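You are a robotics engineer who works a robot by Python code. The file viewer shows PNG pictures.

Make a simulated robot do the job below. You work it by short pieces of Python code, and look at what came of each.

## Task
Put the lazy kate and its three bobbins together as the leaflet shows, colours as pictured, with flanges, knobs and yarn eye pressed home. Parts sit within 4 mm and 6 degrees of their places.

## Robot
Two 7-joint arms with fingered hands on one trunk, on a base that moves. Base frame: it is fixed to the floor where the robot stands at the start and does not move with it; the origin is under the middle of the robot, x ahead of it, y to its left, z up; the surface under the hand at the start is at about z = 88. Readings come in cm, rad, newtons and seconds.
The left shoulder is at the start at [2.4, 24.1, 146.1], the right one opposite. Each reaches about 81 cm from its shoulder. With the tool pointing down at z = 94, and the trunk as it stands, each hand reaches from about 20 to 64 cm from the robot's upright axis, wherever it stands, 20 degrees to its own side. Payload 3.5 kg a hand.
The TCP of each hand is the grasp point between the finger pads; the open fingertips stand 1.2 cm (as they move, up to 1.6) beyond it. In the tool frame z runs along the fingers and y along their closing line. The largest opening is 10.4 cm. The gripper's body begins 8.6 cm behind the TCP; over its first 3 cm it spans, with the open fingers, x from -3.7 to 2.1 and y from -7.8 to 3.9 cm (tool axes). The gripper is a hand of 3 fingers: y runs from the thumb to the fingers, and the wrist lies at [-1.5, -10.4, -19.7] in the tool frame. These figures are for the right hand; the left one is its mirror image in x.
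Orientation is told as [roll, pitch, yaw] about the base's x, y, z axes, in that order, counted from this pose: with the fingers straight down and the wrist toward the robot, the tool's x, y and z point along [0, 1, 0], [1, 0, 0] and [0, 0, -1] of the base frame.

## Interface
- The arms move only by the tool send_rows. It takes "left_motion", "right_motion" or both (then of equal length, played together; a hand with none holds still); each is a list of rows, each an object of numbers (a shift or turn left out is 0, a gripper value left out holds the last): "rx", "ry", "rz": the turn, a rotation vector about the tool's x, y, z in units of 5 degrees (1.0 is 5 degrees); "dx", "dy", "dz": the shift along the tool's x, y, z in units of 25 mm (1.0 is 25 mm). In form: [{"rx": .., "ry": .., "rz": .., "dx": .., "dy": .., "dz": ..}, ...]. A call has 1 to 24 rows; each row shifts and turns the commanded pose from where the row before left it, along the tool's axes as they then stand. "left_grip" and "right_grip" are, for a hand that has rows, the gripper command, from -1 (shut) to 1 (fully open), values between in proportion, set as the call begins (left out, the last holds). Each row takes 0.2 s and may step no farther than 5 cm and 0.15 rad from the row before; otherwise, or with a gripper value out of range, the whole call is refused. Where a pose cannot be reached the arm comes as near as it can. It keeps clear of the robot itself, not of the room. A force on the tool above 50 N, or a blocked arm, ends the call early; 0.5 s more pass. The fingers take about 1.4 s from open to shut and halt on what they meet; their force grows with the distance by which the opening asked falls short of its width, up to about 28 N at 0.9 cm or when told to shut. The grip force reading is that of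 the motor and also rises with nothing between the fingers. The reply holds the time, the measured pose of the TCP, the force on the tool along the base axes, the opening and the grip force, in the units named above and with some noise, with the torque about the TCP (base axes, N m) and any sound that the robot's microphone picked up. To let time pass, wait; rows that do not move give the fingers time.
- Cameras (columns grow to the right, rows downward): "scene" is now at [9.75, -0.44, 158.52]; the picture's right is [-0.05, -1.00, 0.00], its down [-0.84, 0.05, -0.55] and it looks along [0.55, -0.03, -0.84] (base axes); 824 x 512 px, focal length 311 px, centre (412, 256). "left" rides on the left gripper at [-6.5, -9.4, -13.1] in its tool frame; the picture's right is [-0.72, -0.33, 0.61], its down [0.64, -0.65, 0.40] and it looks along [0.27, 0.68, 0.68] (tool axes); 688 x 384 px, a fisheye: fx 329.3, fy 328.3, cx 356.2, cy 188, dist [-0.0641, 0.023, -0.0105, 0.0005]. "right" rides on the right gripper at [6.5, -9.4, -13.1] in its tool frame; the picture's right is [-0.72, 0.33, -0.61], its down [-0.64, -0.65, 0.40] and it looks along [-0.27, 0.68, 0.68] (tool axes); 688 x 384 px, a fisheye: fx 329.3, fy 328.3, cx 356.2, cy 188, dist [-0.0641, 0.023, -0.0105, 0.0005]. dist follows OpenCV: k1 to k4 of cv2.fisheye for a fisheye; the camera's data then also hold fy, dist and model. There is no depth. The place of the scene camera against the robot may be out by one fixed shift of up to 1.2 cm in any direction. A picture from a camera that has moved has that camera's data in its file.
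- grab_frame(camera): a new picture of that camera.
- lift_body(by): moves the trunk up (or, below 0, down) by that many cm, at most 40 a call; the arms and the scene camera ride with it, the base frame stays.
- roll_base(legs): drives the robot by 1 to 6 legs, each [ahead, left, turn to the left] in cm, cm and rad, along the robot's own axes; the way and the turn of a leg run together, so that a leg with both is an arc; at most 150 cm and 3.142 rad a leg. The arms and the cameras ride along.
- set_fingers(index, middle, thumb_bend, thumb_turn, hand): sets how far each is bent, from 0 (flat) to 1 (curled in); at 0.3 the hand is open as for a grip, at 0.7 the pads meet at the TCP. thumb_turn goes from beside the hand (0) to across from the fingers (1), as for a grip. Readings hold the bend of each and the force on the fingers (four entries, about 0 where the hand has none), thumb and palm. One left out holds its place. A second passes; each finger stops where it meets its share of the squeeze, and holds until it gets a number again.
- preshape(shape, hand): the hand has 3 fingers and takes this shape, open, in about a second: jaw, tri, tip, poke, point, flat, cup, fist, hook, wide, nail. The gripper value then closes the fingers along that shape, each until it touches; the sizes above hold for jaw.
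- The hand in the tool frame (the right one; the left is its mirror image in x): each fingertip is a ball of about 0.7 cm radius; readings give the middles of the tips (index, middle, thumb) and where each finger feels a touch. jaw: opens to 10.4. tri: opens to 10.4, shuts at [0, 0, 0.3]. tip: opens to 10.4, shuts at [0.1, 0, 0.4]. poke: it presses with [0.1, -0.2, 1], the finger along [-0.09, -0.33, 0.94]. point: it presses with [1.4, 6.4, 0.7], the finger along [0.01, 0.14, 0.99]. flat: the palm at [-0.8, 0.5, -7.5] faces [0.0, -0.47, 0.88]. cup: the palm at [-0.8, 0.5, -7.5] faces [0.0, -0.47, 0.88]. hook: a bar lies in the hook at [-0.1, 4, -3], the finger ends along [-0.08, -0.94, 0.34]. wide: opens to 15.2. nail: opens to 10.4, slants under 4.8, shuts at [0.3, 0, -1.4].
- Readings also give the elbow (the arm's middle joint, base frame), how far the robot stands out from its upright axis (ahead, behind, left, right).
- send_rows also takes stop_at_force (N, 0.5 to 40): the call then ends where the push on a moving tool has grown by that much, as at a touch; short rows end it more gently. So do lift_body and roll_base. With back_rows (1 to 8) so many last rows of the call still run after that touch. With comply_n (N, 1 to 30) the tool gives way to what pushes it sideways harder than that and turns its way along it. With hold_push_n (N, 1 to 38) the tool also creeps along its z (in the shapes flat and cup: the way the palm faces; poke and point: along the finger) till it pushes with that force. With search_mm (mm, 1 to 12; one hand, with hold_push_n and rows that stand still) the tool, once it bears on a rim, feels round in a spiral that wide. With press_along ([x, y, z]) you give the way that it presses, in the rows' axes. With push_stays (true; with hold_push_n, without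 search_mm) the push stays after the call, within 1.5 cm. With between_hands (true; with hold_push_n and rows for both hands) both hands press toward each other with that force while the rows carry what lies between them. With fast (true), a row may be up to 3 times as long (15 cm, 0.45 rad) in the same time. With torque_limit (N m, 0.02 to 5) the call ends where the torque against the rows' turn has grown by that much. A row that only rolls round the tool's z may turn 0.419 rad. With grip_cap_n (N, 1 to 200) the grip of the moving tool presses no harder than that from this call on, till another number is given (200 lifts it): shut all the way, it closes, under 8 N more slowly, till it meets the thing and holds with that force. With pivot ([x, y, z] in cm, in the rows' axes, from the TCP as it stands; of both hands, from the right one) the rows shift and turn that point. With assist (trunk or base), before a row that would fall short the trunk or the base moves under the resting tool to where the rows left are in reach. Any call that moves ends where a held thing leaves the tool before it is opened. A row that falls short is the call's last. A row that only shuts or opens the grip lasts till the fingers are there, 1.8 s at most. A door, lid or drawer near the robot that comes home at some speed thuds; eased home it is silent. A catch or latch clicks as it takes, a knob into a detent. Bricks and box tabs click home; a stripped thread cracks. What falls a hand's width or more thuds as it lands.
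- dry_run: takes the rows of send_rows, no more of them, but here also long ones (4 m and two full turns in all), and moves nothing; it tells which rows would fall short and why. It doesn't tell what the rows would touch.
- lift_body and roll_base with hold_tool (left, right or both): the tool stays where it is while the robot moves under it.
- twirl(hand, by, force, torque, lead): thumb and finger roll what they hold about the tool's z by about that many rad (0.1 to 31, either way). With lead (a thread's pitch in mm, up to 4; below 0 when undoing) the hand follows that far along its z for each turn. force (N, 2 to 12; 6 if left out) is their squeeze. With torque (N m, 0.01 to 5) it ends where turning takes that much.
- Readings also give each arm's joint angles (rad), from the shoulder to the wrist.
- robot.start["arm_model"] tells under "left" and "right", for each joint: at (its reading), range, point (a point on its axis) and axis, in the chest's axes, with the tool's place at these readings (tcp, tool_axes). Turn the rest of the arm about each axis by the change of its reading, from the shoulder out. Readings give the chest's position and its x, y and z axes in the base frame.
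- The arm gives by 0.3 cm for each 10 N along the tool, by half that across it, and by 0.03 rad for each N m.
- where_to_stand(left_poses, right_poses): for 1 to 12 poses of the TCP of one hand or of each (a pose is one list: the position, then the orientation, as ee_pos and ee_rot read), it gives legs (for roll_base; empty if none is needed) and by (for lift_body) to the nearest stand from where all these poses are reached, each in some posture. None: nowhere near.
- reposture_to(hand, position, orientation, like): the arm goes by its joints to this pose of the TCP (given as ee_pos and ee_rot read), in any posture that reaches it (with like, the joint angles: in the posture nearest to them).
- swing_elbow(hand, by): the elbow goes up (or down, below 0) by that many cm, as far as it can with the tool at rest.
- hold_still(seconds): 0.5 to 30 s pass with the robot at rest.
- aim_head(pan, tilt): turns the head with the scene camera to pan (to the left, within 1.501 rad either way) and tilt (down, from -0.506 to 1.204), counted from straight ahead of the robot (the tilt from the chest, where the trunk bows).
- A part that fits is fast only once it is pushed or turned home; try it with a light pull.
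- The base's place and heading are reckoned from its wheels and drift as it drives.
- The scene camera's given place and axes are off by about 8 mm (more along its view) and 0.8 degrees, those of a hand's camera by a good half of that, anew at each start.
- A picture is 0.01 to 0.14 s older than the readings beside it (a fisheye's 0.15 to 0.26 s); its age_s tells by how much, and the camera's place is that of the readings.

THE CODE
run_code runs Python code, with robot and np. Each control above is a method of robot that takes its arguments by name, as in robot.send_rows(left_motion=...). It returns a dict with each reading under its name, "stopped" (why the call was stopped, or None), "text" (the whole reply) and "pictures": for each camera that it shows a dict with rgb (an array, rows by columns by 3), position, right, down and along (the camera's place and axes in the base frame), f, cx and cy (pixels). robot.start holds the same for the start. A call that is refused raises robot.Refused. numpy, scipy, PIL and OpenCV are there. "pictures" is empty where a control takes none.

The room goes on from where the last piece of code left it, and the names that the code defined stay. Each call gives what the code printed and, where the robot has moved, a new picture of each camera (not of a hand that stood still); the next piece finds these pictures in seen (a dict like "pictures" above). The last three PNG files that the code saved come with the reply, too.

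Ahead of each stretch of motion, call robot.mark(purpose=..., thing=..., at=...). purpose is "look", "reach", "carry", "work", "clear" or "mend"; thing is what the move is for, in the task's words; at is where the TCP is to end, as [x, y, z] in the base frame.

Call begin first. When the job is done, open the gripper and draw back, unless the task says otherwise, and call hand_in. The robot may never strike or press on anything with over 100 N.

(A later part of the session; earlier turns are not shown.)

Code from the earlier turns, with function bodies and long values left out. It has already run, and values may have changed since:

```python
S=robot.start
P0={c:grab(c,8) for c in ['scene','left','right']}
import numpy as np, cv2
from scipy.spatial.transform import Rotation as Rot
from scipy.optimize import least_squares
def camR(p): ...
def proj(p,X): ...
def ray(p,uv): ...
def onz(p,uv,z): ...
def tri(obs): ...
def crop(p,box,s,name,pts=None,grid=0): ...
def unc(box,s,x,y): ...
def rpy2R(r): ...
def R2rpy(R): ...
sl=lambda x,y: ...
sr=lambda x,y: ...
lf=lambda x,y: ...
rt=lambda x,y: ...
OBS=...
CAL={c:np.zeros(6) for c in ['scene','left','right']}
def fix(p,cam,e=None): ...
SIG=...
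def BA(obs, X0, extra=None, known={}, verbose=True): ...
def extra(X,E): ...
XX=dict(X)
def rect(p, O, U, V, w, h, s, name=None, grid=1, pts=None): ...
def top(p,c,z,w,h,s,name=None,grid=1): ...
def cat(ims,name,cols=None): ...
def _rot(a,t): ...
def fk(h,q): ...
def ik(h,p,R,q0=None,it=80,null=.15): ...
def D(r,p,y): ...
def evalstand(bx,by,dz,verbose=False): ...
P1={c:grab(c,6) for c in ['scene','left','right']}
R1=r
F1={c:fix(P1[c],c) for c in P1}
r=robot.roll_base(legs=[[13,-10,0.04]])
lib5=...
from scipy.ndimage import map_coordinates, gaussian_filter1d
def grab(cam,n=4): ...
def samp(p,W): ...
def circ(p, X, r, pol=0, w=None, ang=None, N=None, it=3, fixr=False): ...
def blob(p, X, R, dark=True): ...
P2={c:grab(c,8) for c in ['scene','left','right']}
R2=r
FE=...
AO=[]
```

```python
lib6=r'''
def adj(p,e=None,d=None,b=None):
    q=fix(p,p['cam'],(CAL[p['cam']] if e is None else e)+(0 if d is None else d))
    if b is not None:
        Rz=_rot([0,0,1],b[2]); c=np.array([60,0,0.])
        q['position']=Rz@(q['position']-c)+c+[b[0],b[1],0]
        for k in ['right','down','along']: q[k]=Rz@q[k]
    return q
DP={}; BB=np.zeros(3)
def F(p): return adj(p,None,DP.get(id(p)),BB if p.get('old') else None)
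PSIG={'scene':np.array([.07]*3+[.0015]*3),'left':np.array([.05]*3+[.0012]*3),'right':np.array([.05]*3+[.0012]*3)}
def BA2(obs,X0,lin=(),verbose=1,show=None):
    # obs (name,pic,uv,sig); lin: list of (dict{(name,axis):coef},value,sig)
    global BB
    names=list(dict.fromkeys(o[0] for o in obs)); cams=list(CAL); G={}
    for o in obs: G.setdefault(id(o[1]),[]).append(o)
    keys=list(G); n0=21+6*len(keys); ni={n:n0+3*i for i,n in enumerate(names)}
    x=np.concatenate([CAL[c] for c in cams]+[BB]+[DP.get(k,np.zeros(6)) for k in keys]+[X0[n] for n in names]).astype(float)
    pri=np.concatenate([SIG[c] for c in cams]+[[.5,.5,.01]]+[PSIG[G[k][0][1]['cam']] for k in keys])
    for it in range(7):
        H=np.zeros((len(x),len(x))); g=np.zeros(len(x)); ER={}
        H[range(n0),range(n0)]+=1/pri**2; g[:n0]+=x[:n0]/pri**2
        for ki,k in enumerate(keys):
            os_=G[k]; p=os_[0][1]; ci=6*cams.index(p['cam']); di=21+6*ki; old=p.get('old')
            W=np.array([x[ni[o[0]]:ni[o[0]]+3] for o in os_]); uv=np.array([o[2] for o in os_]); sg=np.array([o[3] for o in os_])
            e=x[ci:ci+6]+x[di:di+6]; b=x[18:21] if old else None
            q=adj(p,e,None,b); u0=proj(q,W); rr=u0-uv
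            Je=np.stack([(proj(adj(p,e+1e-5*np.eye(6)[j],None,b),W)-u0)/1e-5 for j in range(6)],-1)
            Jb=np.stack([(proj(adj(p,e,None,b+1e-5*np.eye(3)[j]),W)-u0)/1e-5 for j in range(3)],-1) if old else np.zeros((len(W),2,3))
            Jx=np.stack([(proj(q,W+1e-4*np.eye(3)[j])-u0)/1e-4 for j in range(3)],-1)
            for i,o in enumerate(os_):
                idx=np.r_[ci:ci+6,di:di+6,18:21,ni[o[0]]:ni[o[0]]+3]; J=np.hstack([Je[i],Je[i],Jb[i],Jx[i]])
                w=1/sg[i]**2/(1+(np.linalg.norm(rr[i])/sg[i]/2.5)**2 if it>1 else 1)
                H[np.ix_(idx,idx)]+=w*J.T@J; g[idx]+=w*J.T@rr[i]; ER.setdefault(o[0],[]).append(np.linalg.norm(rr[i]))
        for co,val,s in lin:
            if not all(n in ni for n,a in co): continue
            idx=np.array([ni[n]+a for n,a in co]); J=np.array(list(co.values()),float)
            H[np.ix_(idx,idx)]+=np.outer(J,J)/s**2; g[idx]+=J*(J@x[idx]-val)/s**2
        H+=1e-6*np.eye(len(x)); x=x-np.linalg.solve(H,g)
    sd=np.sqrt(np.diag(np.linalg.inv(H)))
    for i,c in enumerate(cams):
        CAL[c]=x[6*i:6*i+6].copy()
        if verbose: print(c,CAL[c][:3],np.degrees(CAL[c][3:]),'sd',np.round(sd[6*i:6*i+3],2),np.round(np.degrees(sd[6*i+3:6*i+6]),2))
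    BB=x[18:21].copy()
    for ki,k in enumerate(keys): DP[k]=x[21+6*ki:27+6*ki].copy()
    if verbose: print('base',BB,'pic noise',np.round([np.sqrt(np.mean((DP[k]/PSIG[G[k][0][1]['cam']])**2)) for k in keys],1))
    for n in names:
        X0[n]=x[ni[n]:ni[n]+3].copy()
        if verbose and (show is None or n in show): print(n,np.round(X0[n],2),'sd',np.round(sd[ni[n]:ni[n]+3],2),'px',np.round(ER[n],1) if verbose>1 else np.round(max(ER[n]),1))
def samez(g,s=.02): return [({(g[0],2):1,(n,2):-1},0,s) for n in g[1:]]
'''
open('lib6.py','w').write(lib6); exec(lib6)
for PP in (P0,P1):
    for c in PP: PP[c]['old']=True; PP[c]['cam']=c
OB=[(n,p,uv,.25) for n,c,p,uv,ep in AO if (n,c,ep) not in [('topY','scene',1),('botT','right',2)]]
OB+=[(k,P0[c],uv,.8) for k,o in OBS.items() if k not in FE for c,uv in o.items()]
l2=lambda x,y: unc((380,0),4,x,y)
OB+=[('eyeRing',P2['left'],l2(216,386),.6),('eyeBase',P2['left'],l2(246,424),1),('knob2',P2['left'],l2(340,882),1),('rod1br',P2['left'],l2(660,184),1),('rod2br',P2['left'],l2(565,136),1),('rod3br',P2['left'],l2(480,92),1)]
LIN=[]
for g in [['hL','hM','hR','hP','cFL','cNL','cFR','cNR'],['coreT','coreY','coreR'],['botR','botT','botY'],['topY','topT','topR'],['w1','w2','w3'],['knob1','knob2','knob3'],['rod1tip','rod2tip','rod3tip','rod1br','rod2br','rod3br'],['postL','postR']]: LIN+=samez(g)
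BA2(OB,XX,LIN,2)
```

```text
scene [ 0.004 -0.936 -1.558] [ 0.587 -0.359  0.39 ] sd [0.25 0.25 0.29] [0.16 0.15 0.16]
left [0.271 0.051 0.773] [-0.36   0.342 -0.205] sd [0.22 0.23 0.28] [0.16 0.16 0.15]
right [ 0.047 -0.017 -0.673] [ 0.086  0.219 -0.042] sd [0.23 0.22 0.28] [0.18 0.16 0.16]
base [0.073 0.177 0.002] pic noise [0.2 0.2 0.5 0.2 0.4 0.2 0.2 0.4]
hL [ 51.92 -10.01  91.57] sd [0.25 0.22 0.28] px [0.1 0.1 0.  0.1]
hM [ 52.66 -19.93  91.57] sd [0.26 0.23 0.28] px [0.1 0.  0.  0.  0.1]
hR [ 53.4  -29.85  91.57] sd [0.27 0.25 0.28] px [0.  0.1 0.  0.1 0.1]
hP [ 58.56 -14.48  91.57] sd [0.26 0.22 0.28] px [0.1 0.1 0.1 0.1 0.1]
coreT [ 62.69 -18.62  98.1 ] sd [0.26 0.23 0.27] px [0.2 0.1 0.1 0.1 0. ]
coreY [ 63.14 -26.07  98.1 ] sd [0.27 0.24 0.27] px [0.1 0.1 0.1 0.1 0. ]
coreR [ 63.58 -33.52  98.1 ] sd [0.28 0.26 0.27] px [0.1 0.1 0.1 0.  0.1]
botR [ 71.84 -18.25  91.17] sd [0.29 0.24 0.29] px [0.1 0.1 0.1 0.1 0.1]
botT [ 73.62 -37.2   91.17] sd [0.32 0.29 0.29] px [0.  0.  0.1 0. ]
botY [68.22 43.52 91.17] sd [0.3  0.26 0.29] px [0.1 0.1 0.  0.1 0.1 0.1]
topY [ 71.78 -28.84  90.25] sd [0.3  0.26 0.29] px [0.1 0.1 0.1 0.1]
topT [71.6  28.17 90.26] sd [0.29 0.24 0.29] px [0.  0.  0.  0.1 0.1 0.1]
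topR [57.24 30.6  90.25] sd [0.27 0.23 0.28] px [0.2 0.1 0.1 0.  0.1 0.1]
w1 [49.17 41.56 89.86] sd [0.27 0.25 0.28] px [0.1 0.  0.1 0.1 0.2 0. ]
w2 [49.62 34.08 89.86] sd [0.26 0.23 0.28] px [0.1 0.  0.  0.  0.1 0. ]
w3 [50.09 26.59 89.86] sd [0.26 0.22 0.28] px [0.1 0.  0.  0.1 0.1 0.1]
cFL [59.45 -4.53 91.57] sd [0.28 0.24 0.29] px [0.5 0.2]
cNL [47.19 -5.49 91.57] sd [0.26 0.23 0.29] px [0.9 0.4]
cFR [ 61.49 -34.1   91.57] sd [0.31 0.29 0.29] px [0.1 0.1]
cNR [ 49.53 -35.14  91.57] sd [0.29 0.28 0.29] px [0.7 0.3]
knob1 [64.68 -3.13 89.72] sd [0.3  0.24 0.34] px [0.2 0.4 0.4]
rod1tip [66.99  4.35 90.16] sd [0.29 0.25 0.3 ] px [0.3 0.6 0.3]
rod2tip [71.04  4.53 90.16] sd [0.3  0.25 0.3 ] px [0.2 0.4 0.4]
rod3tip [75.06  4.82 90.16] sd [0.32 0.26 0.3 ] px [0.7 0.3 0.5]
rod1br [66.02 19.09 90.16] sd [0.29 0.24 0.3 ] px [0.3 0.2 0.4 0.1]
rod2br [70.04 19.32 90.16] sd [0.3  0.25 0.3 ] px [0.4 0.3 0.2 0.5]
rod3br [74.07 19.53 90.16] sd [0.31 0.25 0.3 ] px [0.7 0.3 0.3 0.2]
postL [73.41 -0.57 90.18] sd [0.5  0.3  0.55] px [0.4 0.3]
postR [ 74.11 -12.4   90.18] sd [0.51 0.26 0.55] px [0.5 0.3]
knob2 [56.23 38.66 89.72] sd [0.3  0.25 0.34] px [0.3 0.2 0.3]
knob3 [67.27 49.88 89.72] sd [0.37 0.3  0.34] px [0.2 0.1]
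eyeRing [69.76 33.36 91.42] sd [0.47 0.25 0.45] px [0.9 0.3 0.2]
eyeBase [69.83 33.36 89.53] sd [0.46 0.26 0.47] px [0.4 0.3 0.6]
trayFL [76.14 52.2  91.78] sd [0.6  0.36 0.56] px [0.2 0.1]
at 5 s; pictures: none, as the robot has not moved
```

```python
lib7=r'''
CAMT={'left':dict(position=np.array([-6.5,-9.4,-13.1])),'right':dict(position=np.array([6.5,-9.4,-13.1]))}
def pose(r,h): return np.array(r[h+'_ee_pos'],float),rpy2R(r[h+'_ee_rot'])
def toolpic(p,h=None):
    # the same picture with its camera given in the tool frame
    h=h or p['cam']; q=dict(p); q.update(CAMT[h]); return fix(q,h)
def toolpose(p):
    # the tool pose that belongs to a hand picture
    h=p['cam']; Rt=Rot.from_matrix(camR(p)@camR(CAMT[h]).T).as_matrix()
    return p['position']-Rt@CAMT[h]['position'],Rt
def sphere(p,X,r,n=24):
    X=np.array(X,float); d=X-p['position']; d/=np.linalg.norm(d); U=np.cross(d,[.3,.2,1]); U/=np.linalg.norm(U); V=np.cross(d,U); a=np.linspace(0,2*np.pi,n,endpoint=False)
    return proj(p,X+r*(np.cos(a)[:,None]*U+np.sin(a)[:,None]*V))
def ring(X,r,N=(0,0,1),n=32):
    N=np.array(N,float); N/=np.linalg.norm(N); U=np.cross(N,[.31,.9,.13]); U/=np.linalg.norm(U); V=np.cross(N,U); a=np.linspace(0,2*np.pi,n,endpoint=False)
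    return np.array(X,float)+r*(np.cos(a)[:,None]*U+np.sin(a)[:,None]*V)
'''
open('lib7.py','w').write(lib7); exec(lib7)
for h in ['left','right']:
    A=[];B=[]
    for rr,PP in [(S,P0),(R1,P1),(R2,P2)]:
        p,R=pose(rr,h); A.append(R.T@(PP[h]['position']-p)); B.append(R.T@camR(PP[h]))
    print(h,np.array(A)); print(np.array(B)[:,:,2])
    CAMT[h]['position']=np.mean(A,0); M=Rot.from_matrix(np.mean(B,0)).as_matrix(); CAMT[h].update(right=M[:,0],down=M[:,1],along=M[:,2])
ims=[]
for h in ['left','right']:
    q=toolpic(P2[h]); q0=dict(P2[h]); q0.update(CAMT[h])
    T=np.array(R2[h+'_fingertips'])
    for qq in (q,q0):
        pts=np.vstack([sphere(qq,t,.7) for t in T])
        for t in (T[0],T[2]):
            u,v=proj(qq,t).astype(int); v=min(v,384-40); ims.append(crop(qq,(u-40,v-40,u+40,v+40),4.5,None,pts))
cat(ims,'a.png',4)
```

```text
left [[ -6.437  -9.413 -13.207]
 [ -6.427  -9.263 -13.147]
 [ -6.428  -9.224 -13.313]]
[[0.268 0.684 0.678]
 [0.268 0.685 0.677]
 [0.27  0.684 0.678]]
right [[  6.574  -9.51  -13.204]
 [  6.424  -9.449 -12.994]
 [  6.455  -9.499 -13.24 ]]
[[-0.269  0.684  0.678]
 [-0.268  0.685  0.677]
 [-0.269  0.683  0.679]]
at 5 s; pictures: a.png
```

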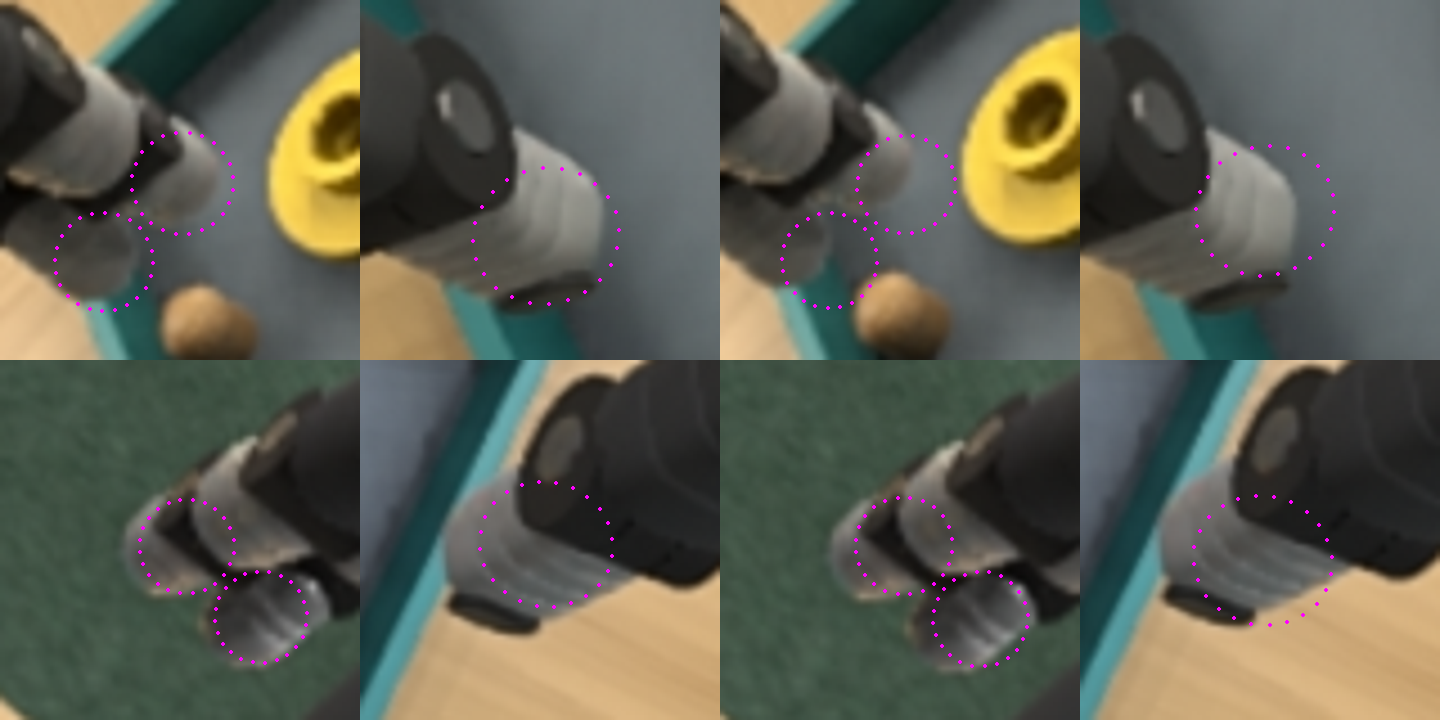

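```python
for h,s in (('left',-1),('right',1)): CAMT[h]['position']=np.array([6.46*s,-9.39,-13.17])
lib8=r'''
from scipy.spatial.transform import Slerp
from scipy.interpolate import PchipInterpolator
LAST={}
def upd(r):
    LAST.update({k:v for k,v in r.items() if k!='pictures'}); return r
def meas(h):
    return toolpose(grab(h,1))
CMD={}
def sync(h): CMD[h]=meas(h)
def path(h,wps,v=4.0,w=.13,n=None,start=None,smooth=True):
    # wps: list of (p,R); returns poses, one a row, with soft start and stop
    p0,Q0=start or CMD[h]; Ps=[p0]+[np.array(a[0],float) for a in wps]; Rs=[Q0]
    for a in wps: Rs.append(Rs[-1] if a[1] is None else a[1])
    RR=Rot.from_matrix(np.array(Rs)); d=np.array([max(np.linalg.norm(Ps[i+1]-Ps[i])/v,(RR[i].inv()*RR[i+1]).magnitude()/w,1e-6) for i in range(len(wps))])
    s=np.r_[0,np.cumsum(d)]; f=PchipInterpolator(s,np.array(Ps)) if smooth and len(wps)>1 else (lambda t:np.stack([np.interp(t,s,np.array(Ps)[:,k]) for k in range(3)],-1)); sl=Slerp(s,RR)
    N=n or max(1,int(np.ceil(s[-1]+(1 if s[-1]>2 else 0))))
    while True:
        st=np.ones(N)
        if N>=4: st[0]=.55; st[-1]=.45
        t=np.minimum(np.cumsum(st)/st.sum()*s[-1],s[-1]); pp=f(t); qq=sl(t)
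        dp=np.linalg.norm(np.diff(np.vstack([p0,pp]),axis=0),axis=1).max(); al=Rot.concatenate([RR[0],qq]); dr=(al[:-1].inv()*al[1:]).magnitude().max()
        if dp<4.9 and dr<.147: break
        N+=1
    return [(pp[i],qq[i].as_matrix()) for i in range(N)]
def torows(st,poses):
    p,R=st; rows=[]
    for p2,R2 in poses:
        d=R.T@(p2-p)/2.5; r=np.degrees(Rot.from_matrix(R.T@R2).as_rotvec())/5
        rows.append(dict(dx=float(d[0]),dy=float(d[1]),dz=float(d[2]),rx=float(r[0]),ry=float(r[1]),rz=float(r[2]))); p,R=p2,R2
    return rows
def gv(wd): return float(np.clip(wd/10.4*2-1,-1,1))
def brief(r,hs):
    s='t %.1f stopped %s'%(r['t'],r['stopped'])
    for h in hs: s+='\n %s pos %s rpy %s F %s T %s w %s gf %s ff %s'%(h,r[h+'_ee_pos'],np.round(np.degrees(r[h+'_ee_rot']),1),r[h+'_wrist_force'],r[h+'_ft_torque'],r[h+'_gripper_width'],r[h+'_gripper_force'],r[h+'_finger forces'])
    known=set(robot.start)|{'t'}
    for k in r:
        if k not in known: s+='\n %s: %s'%(k,r[k])
    for l in r['text'].split('\n'):
        if l.split(':')[0] not in r and l.strip(): s+='\n > '+l
    print(s)
def run(L=None,Rr=None,lg=None,rg=None,dry=False,quiet=False,**kw):
    ps={h:list(x) for h,x in (('left',L),('right',Rr)) if x is not None}; N=max(len(x) for x in ps.values())
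    for h in ps: ps[h]+=[ps[h][-1]]*(N-len(ps[h]))
    k=-(-N//24); cuts=[round(N*i/k) for i in range(k+1)]; r=None
    if dry:
        a={h+'_motion':torows(CMD[h],ps[h][::k]+([ps[h][-1]] if k>1 and len(ps[h][::k])<24 else [])) for h in ps}; r=robot.dry_run(**a); print('dry',N,r['text']); return r
    for i in range(k):
        a={h+'_motion':torows(CMD[h],ps[h][cuts[i]:cuts[i+1]]) for h in ps}
        if lg is not None: a['left_grip']=lg
        if rg is not None: a['right_grip']=rg
        r=upd(robot.send_rows(**a,**kw))
        for h in ps: CMD[h]=ps[h][cuts[i+1]-1]
        if r['stopped'] or 'hold_push_n' in kw or 'comply_n' in kw:
            for h in ps: sync(h)
            break
    if not quiet or r['stopped']: brief(r,list(ps))
    return r
def still(h,n=1): return [CMD[h]]*n
def err(h):
    p,R=meas(h); return np.round(p-CMD[h][0],3),np.round(np.degrees(Rot.from_matrix(R@CMD[h][1].T).as_rotvec()),2)
def chk(h,poses,q=None,verbose=True):
    c=np.array(LAST['chest position']); C=np.array(LAST['chest axes']).T; q=np.array(LAST[h+'_joint angles']) if q is None else q; out=[]
    for p,R in poses:
        q,e,mg,pts=ik(h,C.T@(np.array(p)-c),Rot.from_matrix(C.T@R).as_matrix(),q,it=50); out.append((e,mg))
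        if verbose: print(np.round(p,1),np.round(np.degrees(R2rpy(R))),'err %.2f mg %.2f'%(e,mg),np.round(q,2),'elbow',np.round(C@pts[3]+c))
    return np.max([o[0] for o in out]),np.min([o[1] for o in out])
'''
open('lib8.py','w').write(lib8); exec(lib8)
upd(R2); sync('left'); sync('right'); print(CMD)
chk('left',[([66.5,11.6,90.1],D(10,0,3.5)),([74.5,12,90.1],D(10,0,3.5))]+[([*XX[n][:2],98.1],D(-80,0,y)) for n in ['hL','hR'] for y in (0,15,30,45)])
```

```text
{'left': (array([ 50.919,  42.53 , 103.753]), array([[-0.039,  0.999, -0.   ],
       [ 0.999,  0.039,  0.001],
       [ 0.001, -0.   , -1.   ]])), 'right': (array([ 65.544, -33.803, 115.02 ]), array([[-0.039,  0.999, -0.001],
       [ 0.999,  0.039,  0.   ],
       [ 0.   , -0.001, -1.   ]]))}
[66.5 11.6 90.1] [10.  0.  4.] err 0.00 mg 0.60 [ 0.59  0.33 -0.65  1.61  0.06 -1.4   0.59] elbow [ 33.  24. 105.]
[74.5 12.  90.1] [10.  0.  4.] err 0.00 mg 0.64 [ 0.84  0.24 -0.73  1.17  0.15 -1.2   0.56] elbow [ 39.  21. 109.]
[ 51.9 -10.   98.1] [-80.   0.   0.] err 0.00 mg 0.62 [ 0.01  0.34 -0.52  1.9   1.27 -0.44  0.46] elbow [ 17.  24. 100.]
[ 51.9 -10.   98.1] [-80.   0.  15.] err 0.00 mg 0.52 [-0.18  0.17 -0.46  2.    0.69 -0.34  0.8 ] elbow [11. 18. 99.]
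[ 51.9 -10.   98.1] [-80.   0.  30.] err 0.00 mg 0.31 [-0.37 -0.09 -0.42  2.02  0.2  -0.23  1.01] elbow [  6.  11. 101.]
[ 51.9 -10.   98.1] [-80.   0.  45.] err 0.68 mg 0.00 [-0.55 -0.4  -0.37  1.96 -0.11 -0.04  1.02] elbow [  3.   2. 105.]
[ 53.4 -29.8  98.1] [-80.   0.   0.] err 0.00 mg 0.34 [ 0.27 -0.06 -0.9   1.5   0.31 -0.24  1.27] elbow [ 25.  11. 100.]
[ 53.4 -29.8  98.1] [-80.   0.  15.] err 0.00 mg 0.11 [-0.02 -0.3  -0.72  1.52 -0.3  -0.22  1.48] elbow [ 17.   4. 101.]
[ 53.4 -29.8  98.1] [-80.   0.  30.] err 15.95 mg 0.00 [-0.35 -0.4  -0.49  1.51 -0.6   0.    1.32] elbow [  8.   1. 103.]
[ 53.4 -29.8  98.1] [-80.   0.  45.] err 5.65 mg 0.00 [-0.08 -0.4  -0.88  1.27  1.33  0.75 -0.23] elbow [ 15.   1. 102.]
at 5 s; pictures: none, as the robot has not moved
```

```python
ROLL=18
def rodgrip(k,s=7.5):
    a=XX['rod%dbr'%k]; b=XX['rod%dtip'%k]; u=(b-a)/np.linalg.norm(b-a); return a+s*u
g=rodgrip(1); Rg=D(ROLL,0,3.6)
L=path('left',[(g+[0,0,5],Rg)])
run(L,dry=True)
robot.mark(purpose='reach',thing='first rod',at=list(g))
r=run(L,lg=gv(2.4)); print(r['left_fingertips'],err('left'))
P3={c:grab(c,4) for c in ['scene','left','right']}
crop(P3['scene'],(250,150,420,290),7,'a.png'); crop(P3['left'],(200,80,600,384),3,'b.png')
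```

```text
dry 10 every row is in reach
left fingertips at the last pose, as now bent (base frame): [[72.3, 11.5, 94.7], [72.3, 13.1, 95.1], [60.6, 11.3, 95.0]]
t 7.7 stopped None
 left pos [66.48, 11.57, 95.37] rpy [18.2 -0.2  3.6] F [0.9, 0.2, 0.2] T [0.02, -0.01, 0.04] w 2.41 gf 0.1 ff [0.0, 0.1, 0.0, 0.0, 0.0, 0.0]
 left joints allow a turn about the tool's z of: [2.094, -1.745]
[[-0.56, 1.85, 0.36], [1.06, 1.89, 0.4], [-0.05, -1.99, 0.25]] (array([-0.108,  0.061,  0.27 ]), array([ 0.17, -0.06, -0.03]))
at 8 s; pictures: scene, left, a.png, b.png
```

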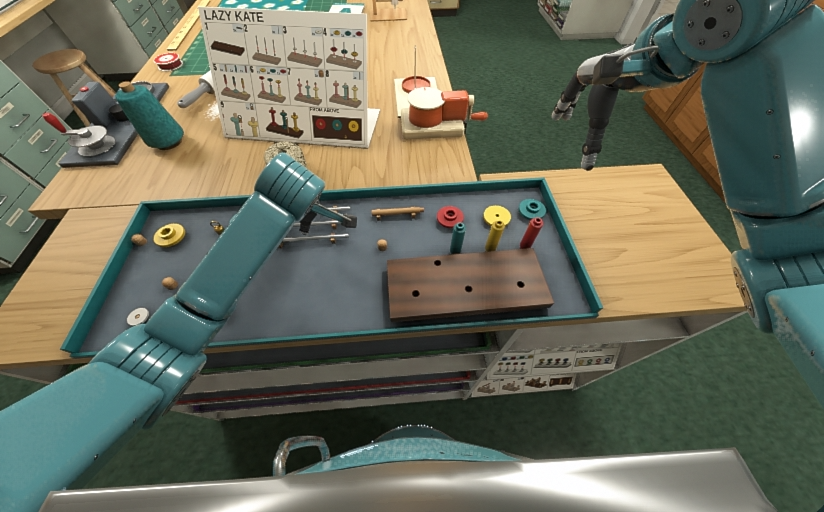

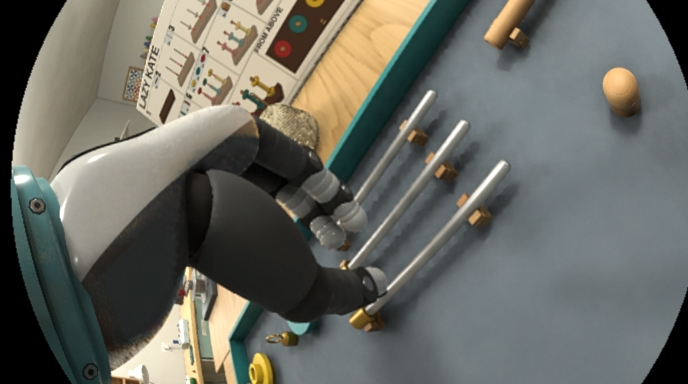

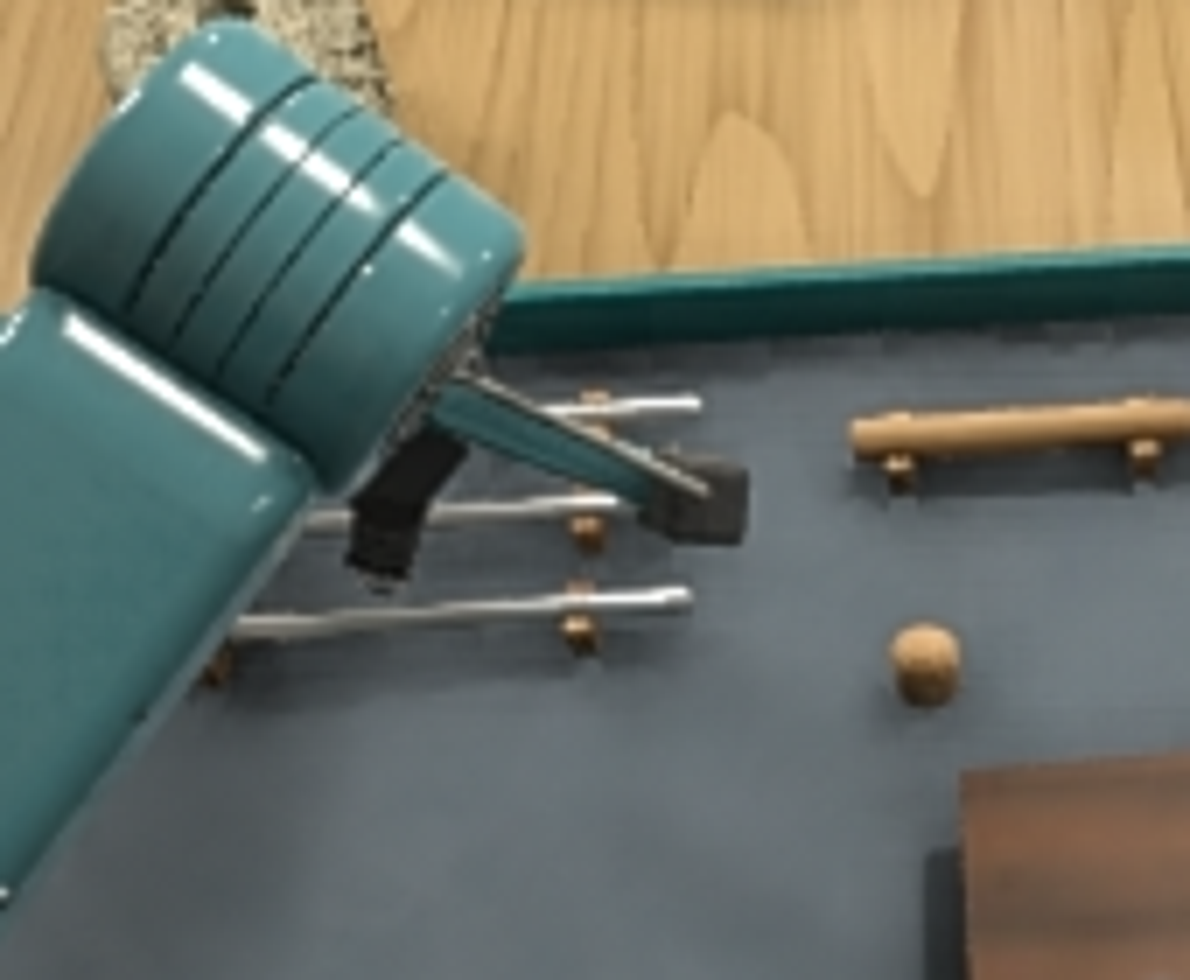

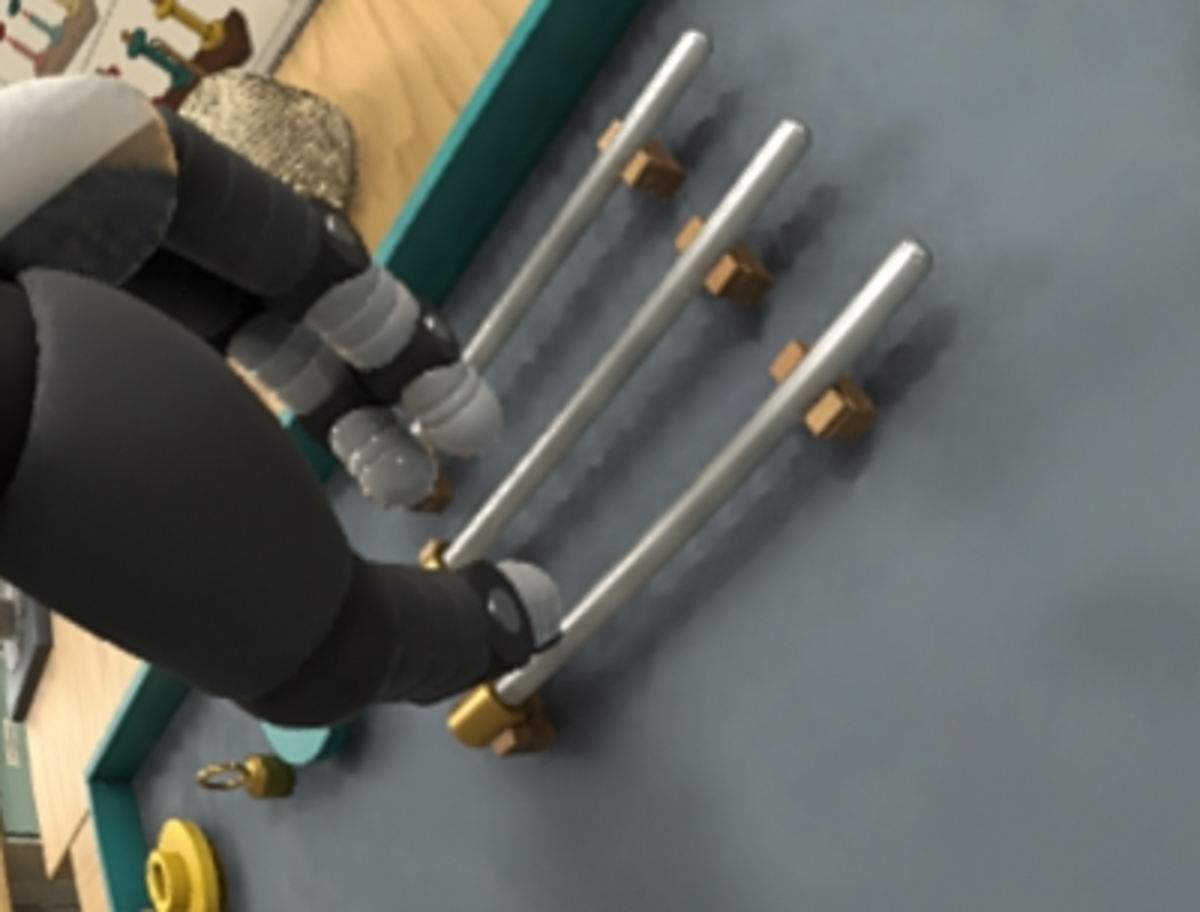

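```python
b3=lambda x,y: unc((200,80),3,x,y)
q=toolpic(P3['left'])
def onplane(q,uv,ax,val):
    d=ray(q,uv); return q['position']+d*(val-q['position'][ax])/d[ax]
print('index joints',onplane(q,b3(436,328),0,-1.3),onplane(q,b3(342,232),0,-1.3),'thumb',onplane(q,b3(503,608),0,-.8))
q=F(P3['left'])
for n in ['rod1tip','rod2tip','rod3tip','rod1br','knob1','botY','eyeRing','eyeBase','postL']: print(n,(proj(q,XX[n])+.5-[200,80])*3)
pts=[proj(q,ring(XX['rod%dtip'%k],.35,[-.06,1,0],12)) for k in (1,2,3)]+[proj(q,ring(XX['rod1br']+[0,s,0],.68,[-.06,1,0],16)) for s in (-1,1)]+[proj(q,ring(XX['botY'],.95))]+[proj(q,ring(XX['postL'],.7,[-.06,1,0],16))]
qt=toolpic(P3['left']); pts+=[sphere(qt,t,.7) for t in np.array(r['left_fingertips'])]
crop(P3['left'],(230,20,560,384),4,'a.png',np.vstack(pts))
q2=F(P2['left']); 
crop(P3['left'],(130,0,370,130),6,'b.png')
```

```text
index joints [-1.3    2.956 -0.932] [-1.3    4.302 -2.874] thumb [-0.8   -2.849 -1.736]
rod1tip [914.518 253.549]
rod2tip [796.168 127.431]
rod3tip [697.655  38.235]
rod1br [490.354 711.482]
knob1 [1264.457   32.728]
botY [161.971 881.349]
eyeRing [222.012 778.779]
eyeBase [268.089 776.286]
postL [ 875.327 -110.784]
at 8 s; pictures: a.png, b.png
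```

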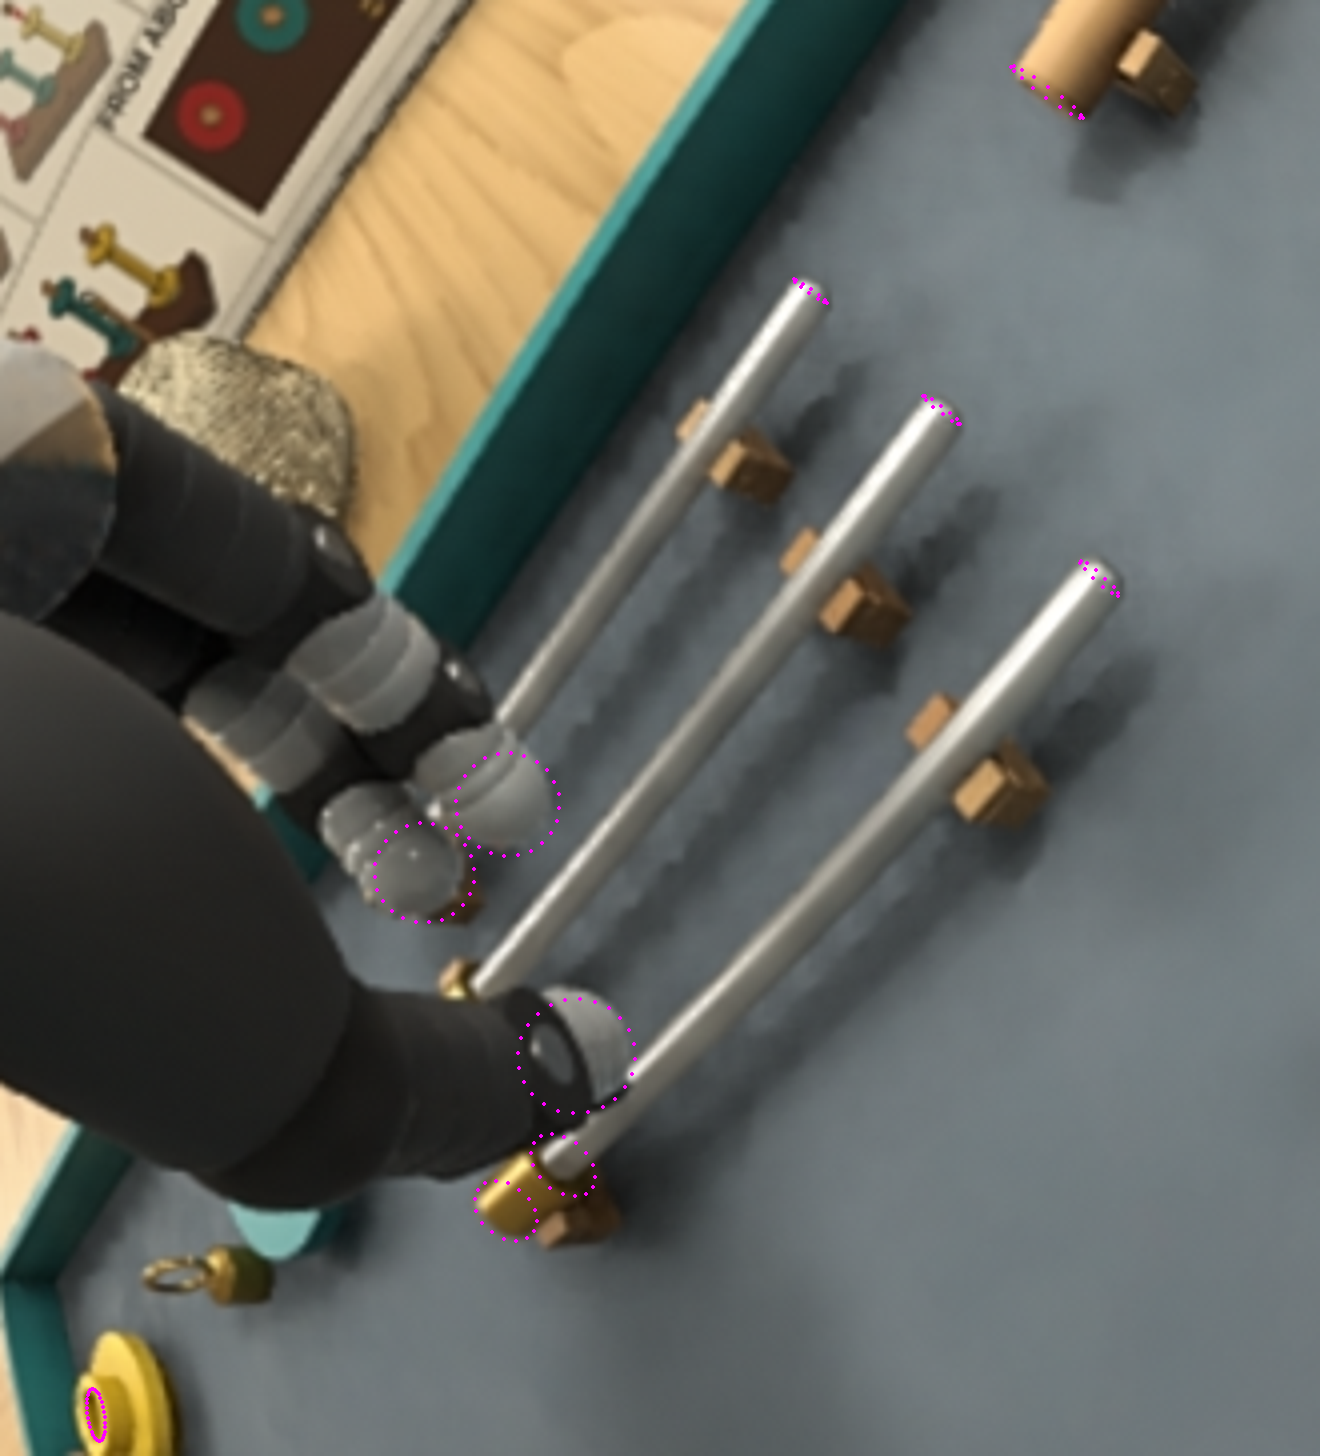

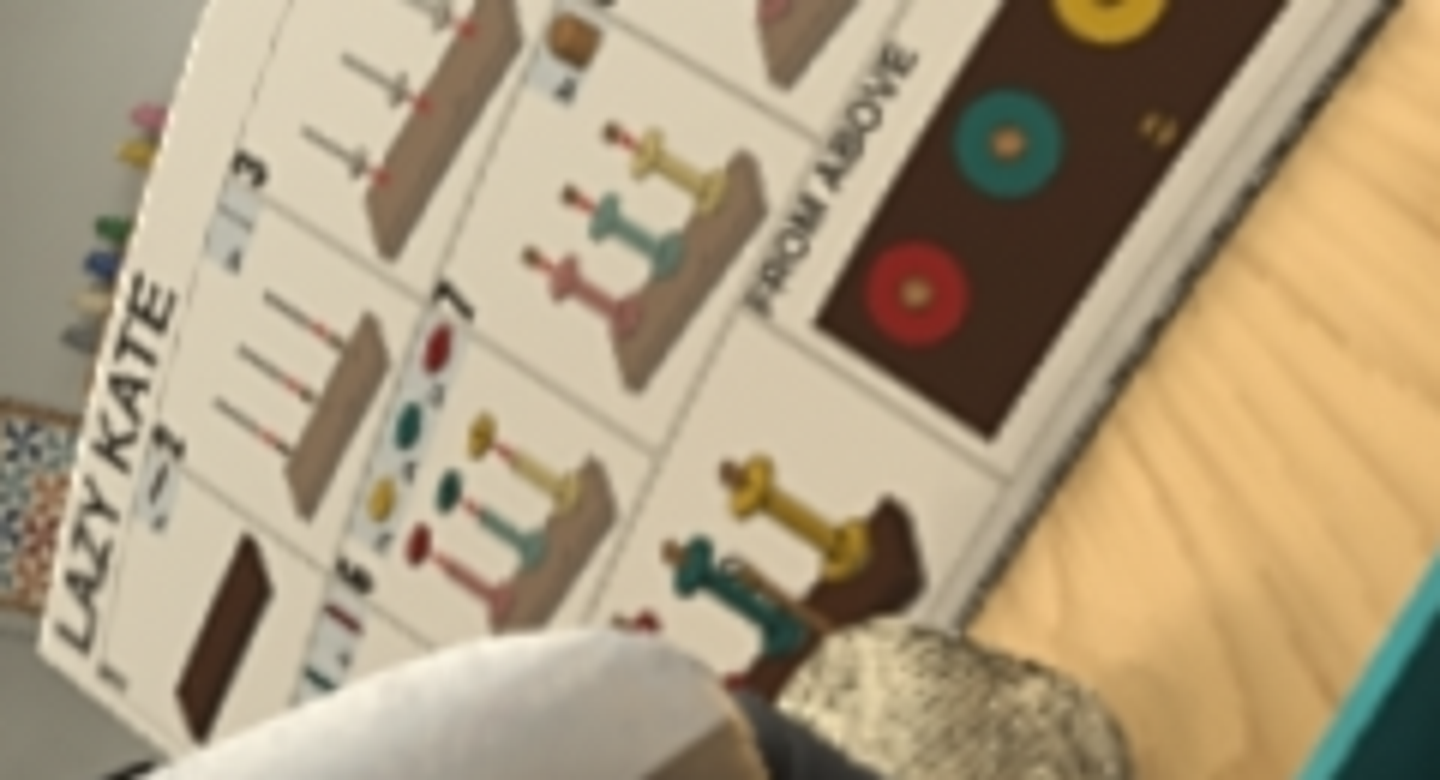

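```python
a4=lambda x,y: unc((230,20),4,x,y)
OB+=[('rod1tip',P3['left'],a4(1103,578),1),('rod2tip',P3['left'],a4(943,408),1),('rod3tip',P3['left'],a4(812,289),1),('rod1br',P3['left'],a4(534,1187),1),('postL',P3['left'],a4(1046,95),1),('botY',P3['left'],a4(94,1414),.7),('eyeRing',P3['left'],a4(176,1276),.7),('eyeBase',P3['left'],a4(238,1275),1),('knob1',P3['left'],np.array([621.5,91.]),1.5)]
BA2(OB,XX,LIN,1,show=['rod1tip','rod1br','hR','hL'])
sync('left')
g=rodgrip(1); Rg=D(10,0,3.6); tcp=g-.25*np.array([0,0,-1.]); print(tcp)
r=run(path('left',[(tcp,Rg)],v=2.0)); print(err('left'))
p=grab('left'); q=F(p); qt=toolpic(p)
pts=[proj(q,ring(XX['rod%dtip'%k],.35,[-.06,1,0],12)) for k in (1,2,3)]+[proj(q,XX['rod1br']+(XX['rod1tip']-XX['rod1br'])*np.linspace(0,1,30)[:,None])]+[sphere(qt,t,.7) for t in np.array(r['left_fingertips'])]
crop(p,(230,80,560,384),4,'a.png',np.vstack(pts))
```

```text
scene [ 0.019 -0.937 -1.553] [ 0.578 -0.354  0.397] sd [0.23 0.24 0.29] [0.15 0.14 0.13]
left [0.273 0.047 0.786] [-0.36   0.376 -0.219] sd [0.2  0.21 0.24] [0.13 0.13 0.12]
right [ 0.051 -0.001 -0.661] [ 0.07   0.224 -0.043] sd [0.22 0.21 0.25] [0.16 0.16 0.15]
base [0.075 0.179 0.002] pic noise [0.2 0.2 0.5 0.2 0.4 0.2 0.2 0.4 0.1]
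hL [ 51.91 -10.03  91.56] sd [0.24 0.19 0.2 ] px 0.1
hR [ 53.39 -29.87  91.56] sd [0.25 0.21 0.2 ] px 0.1
rod1tip [66.97  4.31 90.14] sd [0.25 0.2  0.2 ] px 0.5
rod1br [66.04 19.06 90.14] sd [0.25 0.21 0.2 ] px 0.4
[66.509 11.577 90.391]
t 9.0 stopped None
 left pos [66.71, 11.48, 90.41] rpy [ 9.7 -0.1  3.7] F [-1.9, 0.2, 3.4] T [0.08, -0.11, 0.05] w 2.41 gf 0.1 ff [0.1, 3.2, 0.2, 0.0, 0.0, 0.0]
 left_touch: [None, [0.94, 3.49, -0.01], None]
 left joints allow a turn about the tool's z of: [1.92, -1.745]
(array([0.158, 0.012, 0.072]), array([-0.22, -0.11,  0.08]))
at 9 s; pictures: scene, left, a.png
```

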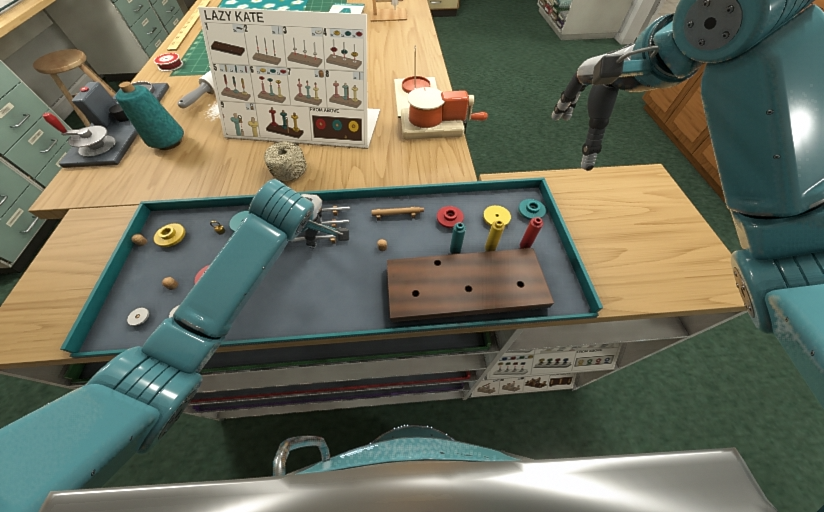

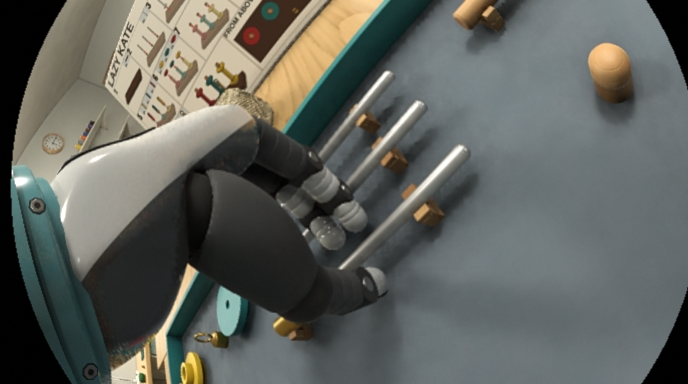

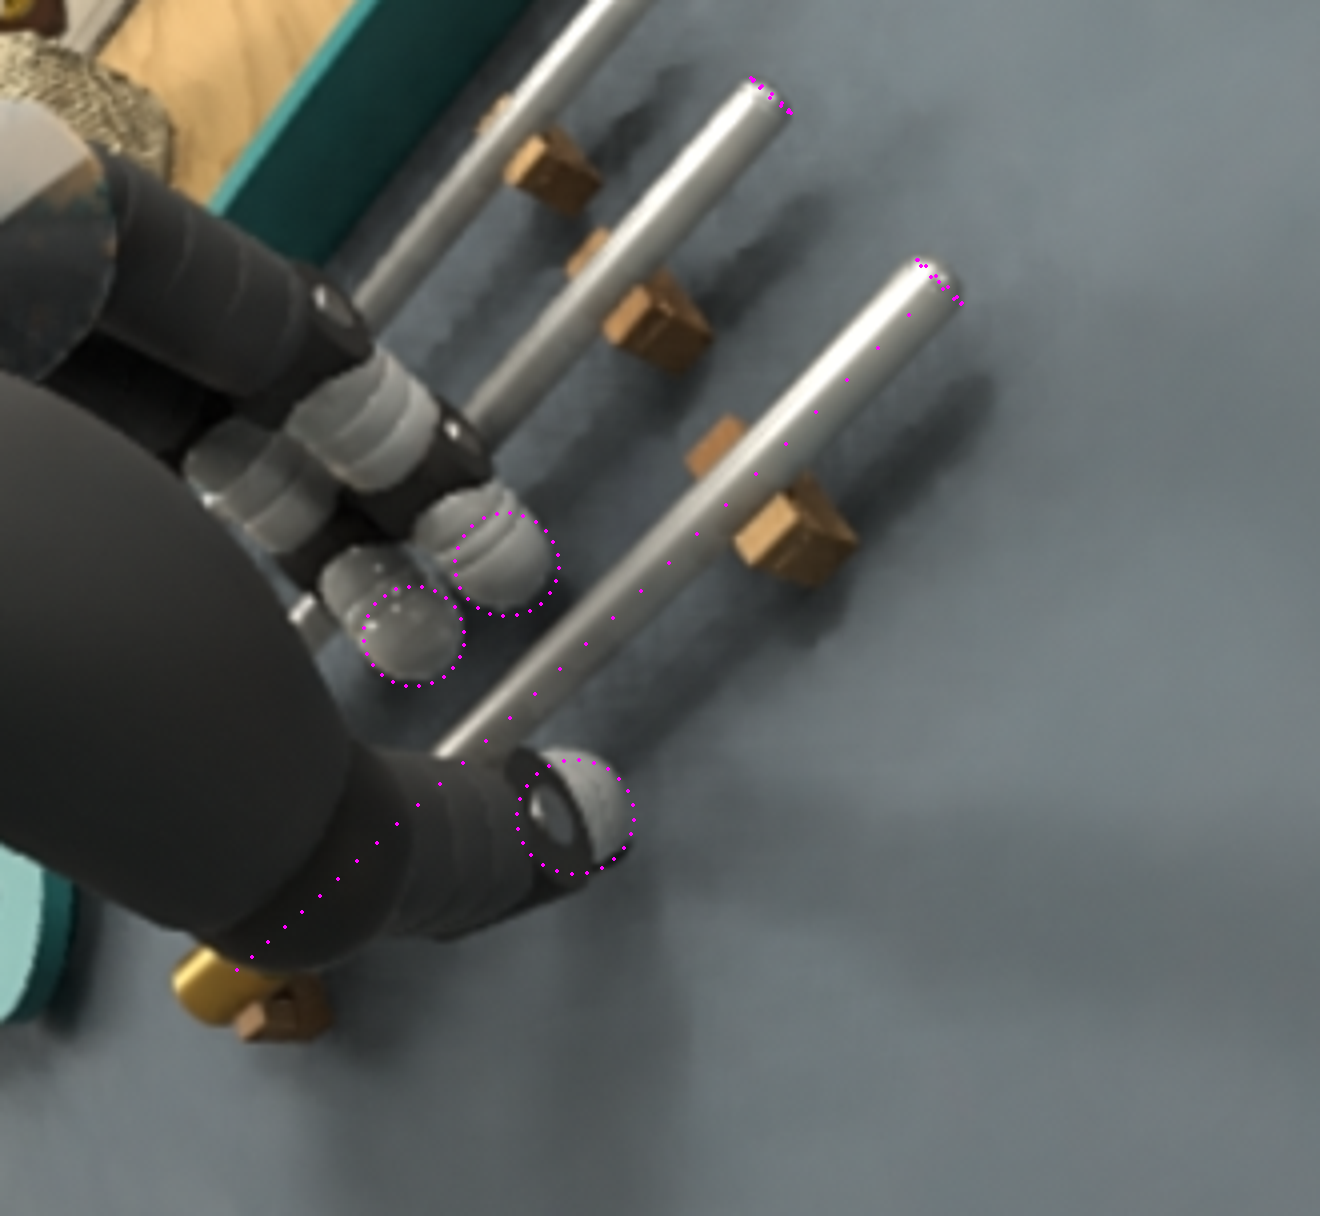

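```python
sync('left')
r=run(path('left',[(tcp,Rg)],n=1)*4,lg=-1); print(r['left_fingertips'],r.get('left_touch'),err('left'))
if r['left_gripper_width']>.3:
    robot.mark(purpose='carry',thing='first rod',at=[53.4,-29.9,98.1])
    r=run(path('left',[(tcp+[0,0,3.5],Rg)],v=2.0)); print(r['left_fingertips'],err('left'))
p=grab('left'); qt=toolpic(p)
crop(p,(230,80,560,384),4,'a.png',np.vstack([sphere(qt,t,.7) for t in np.array(r['left_fingertips'])]))
```

```text
t 10.3 stopped None
 left pos [66.53, 11.51, 90.12] rpy [9.8 0.3 3.6] F [0.6, -0.1, -0.2] T [-0.02, 0.0, -0.05] w 0.26 gf 28.5 ff [6.9, 4.6, 0.0, 0.0, 11.4, 0.0]
 left_mean force: [0.6, -0.04, 0.06]
 left_touch: [[-0.56, 0.15, -0.03], [1.09, 0.15, 0.24], [-0.01, -0.53, 0.11]]
 right_mean force: [-0.07, 0.03, 0.07]
 left joints allow a turn about the tool's z of: [1.92, -1.745]
[[-0.53, 0.53, 0.33], [1.11, 0.78, 0.42], [-0.01, -1.01, 0.18]] [[-0.56, 0.15, -0.03], [1.09, 0.15, 0.24], [-0.01, -0.53, 0.11]] (array([-0.018, -0.128, -0.318]), array([-0.14,  0.3 , -0.03]))
at 10 s; pictures: scene, left, a.png
```

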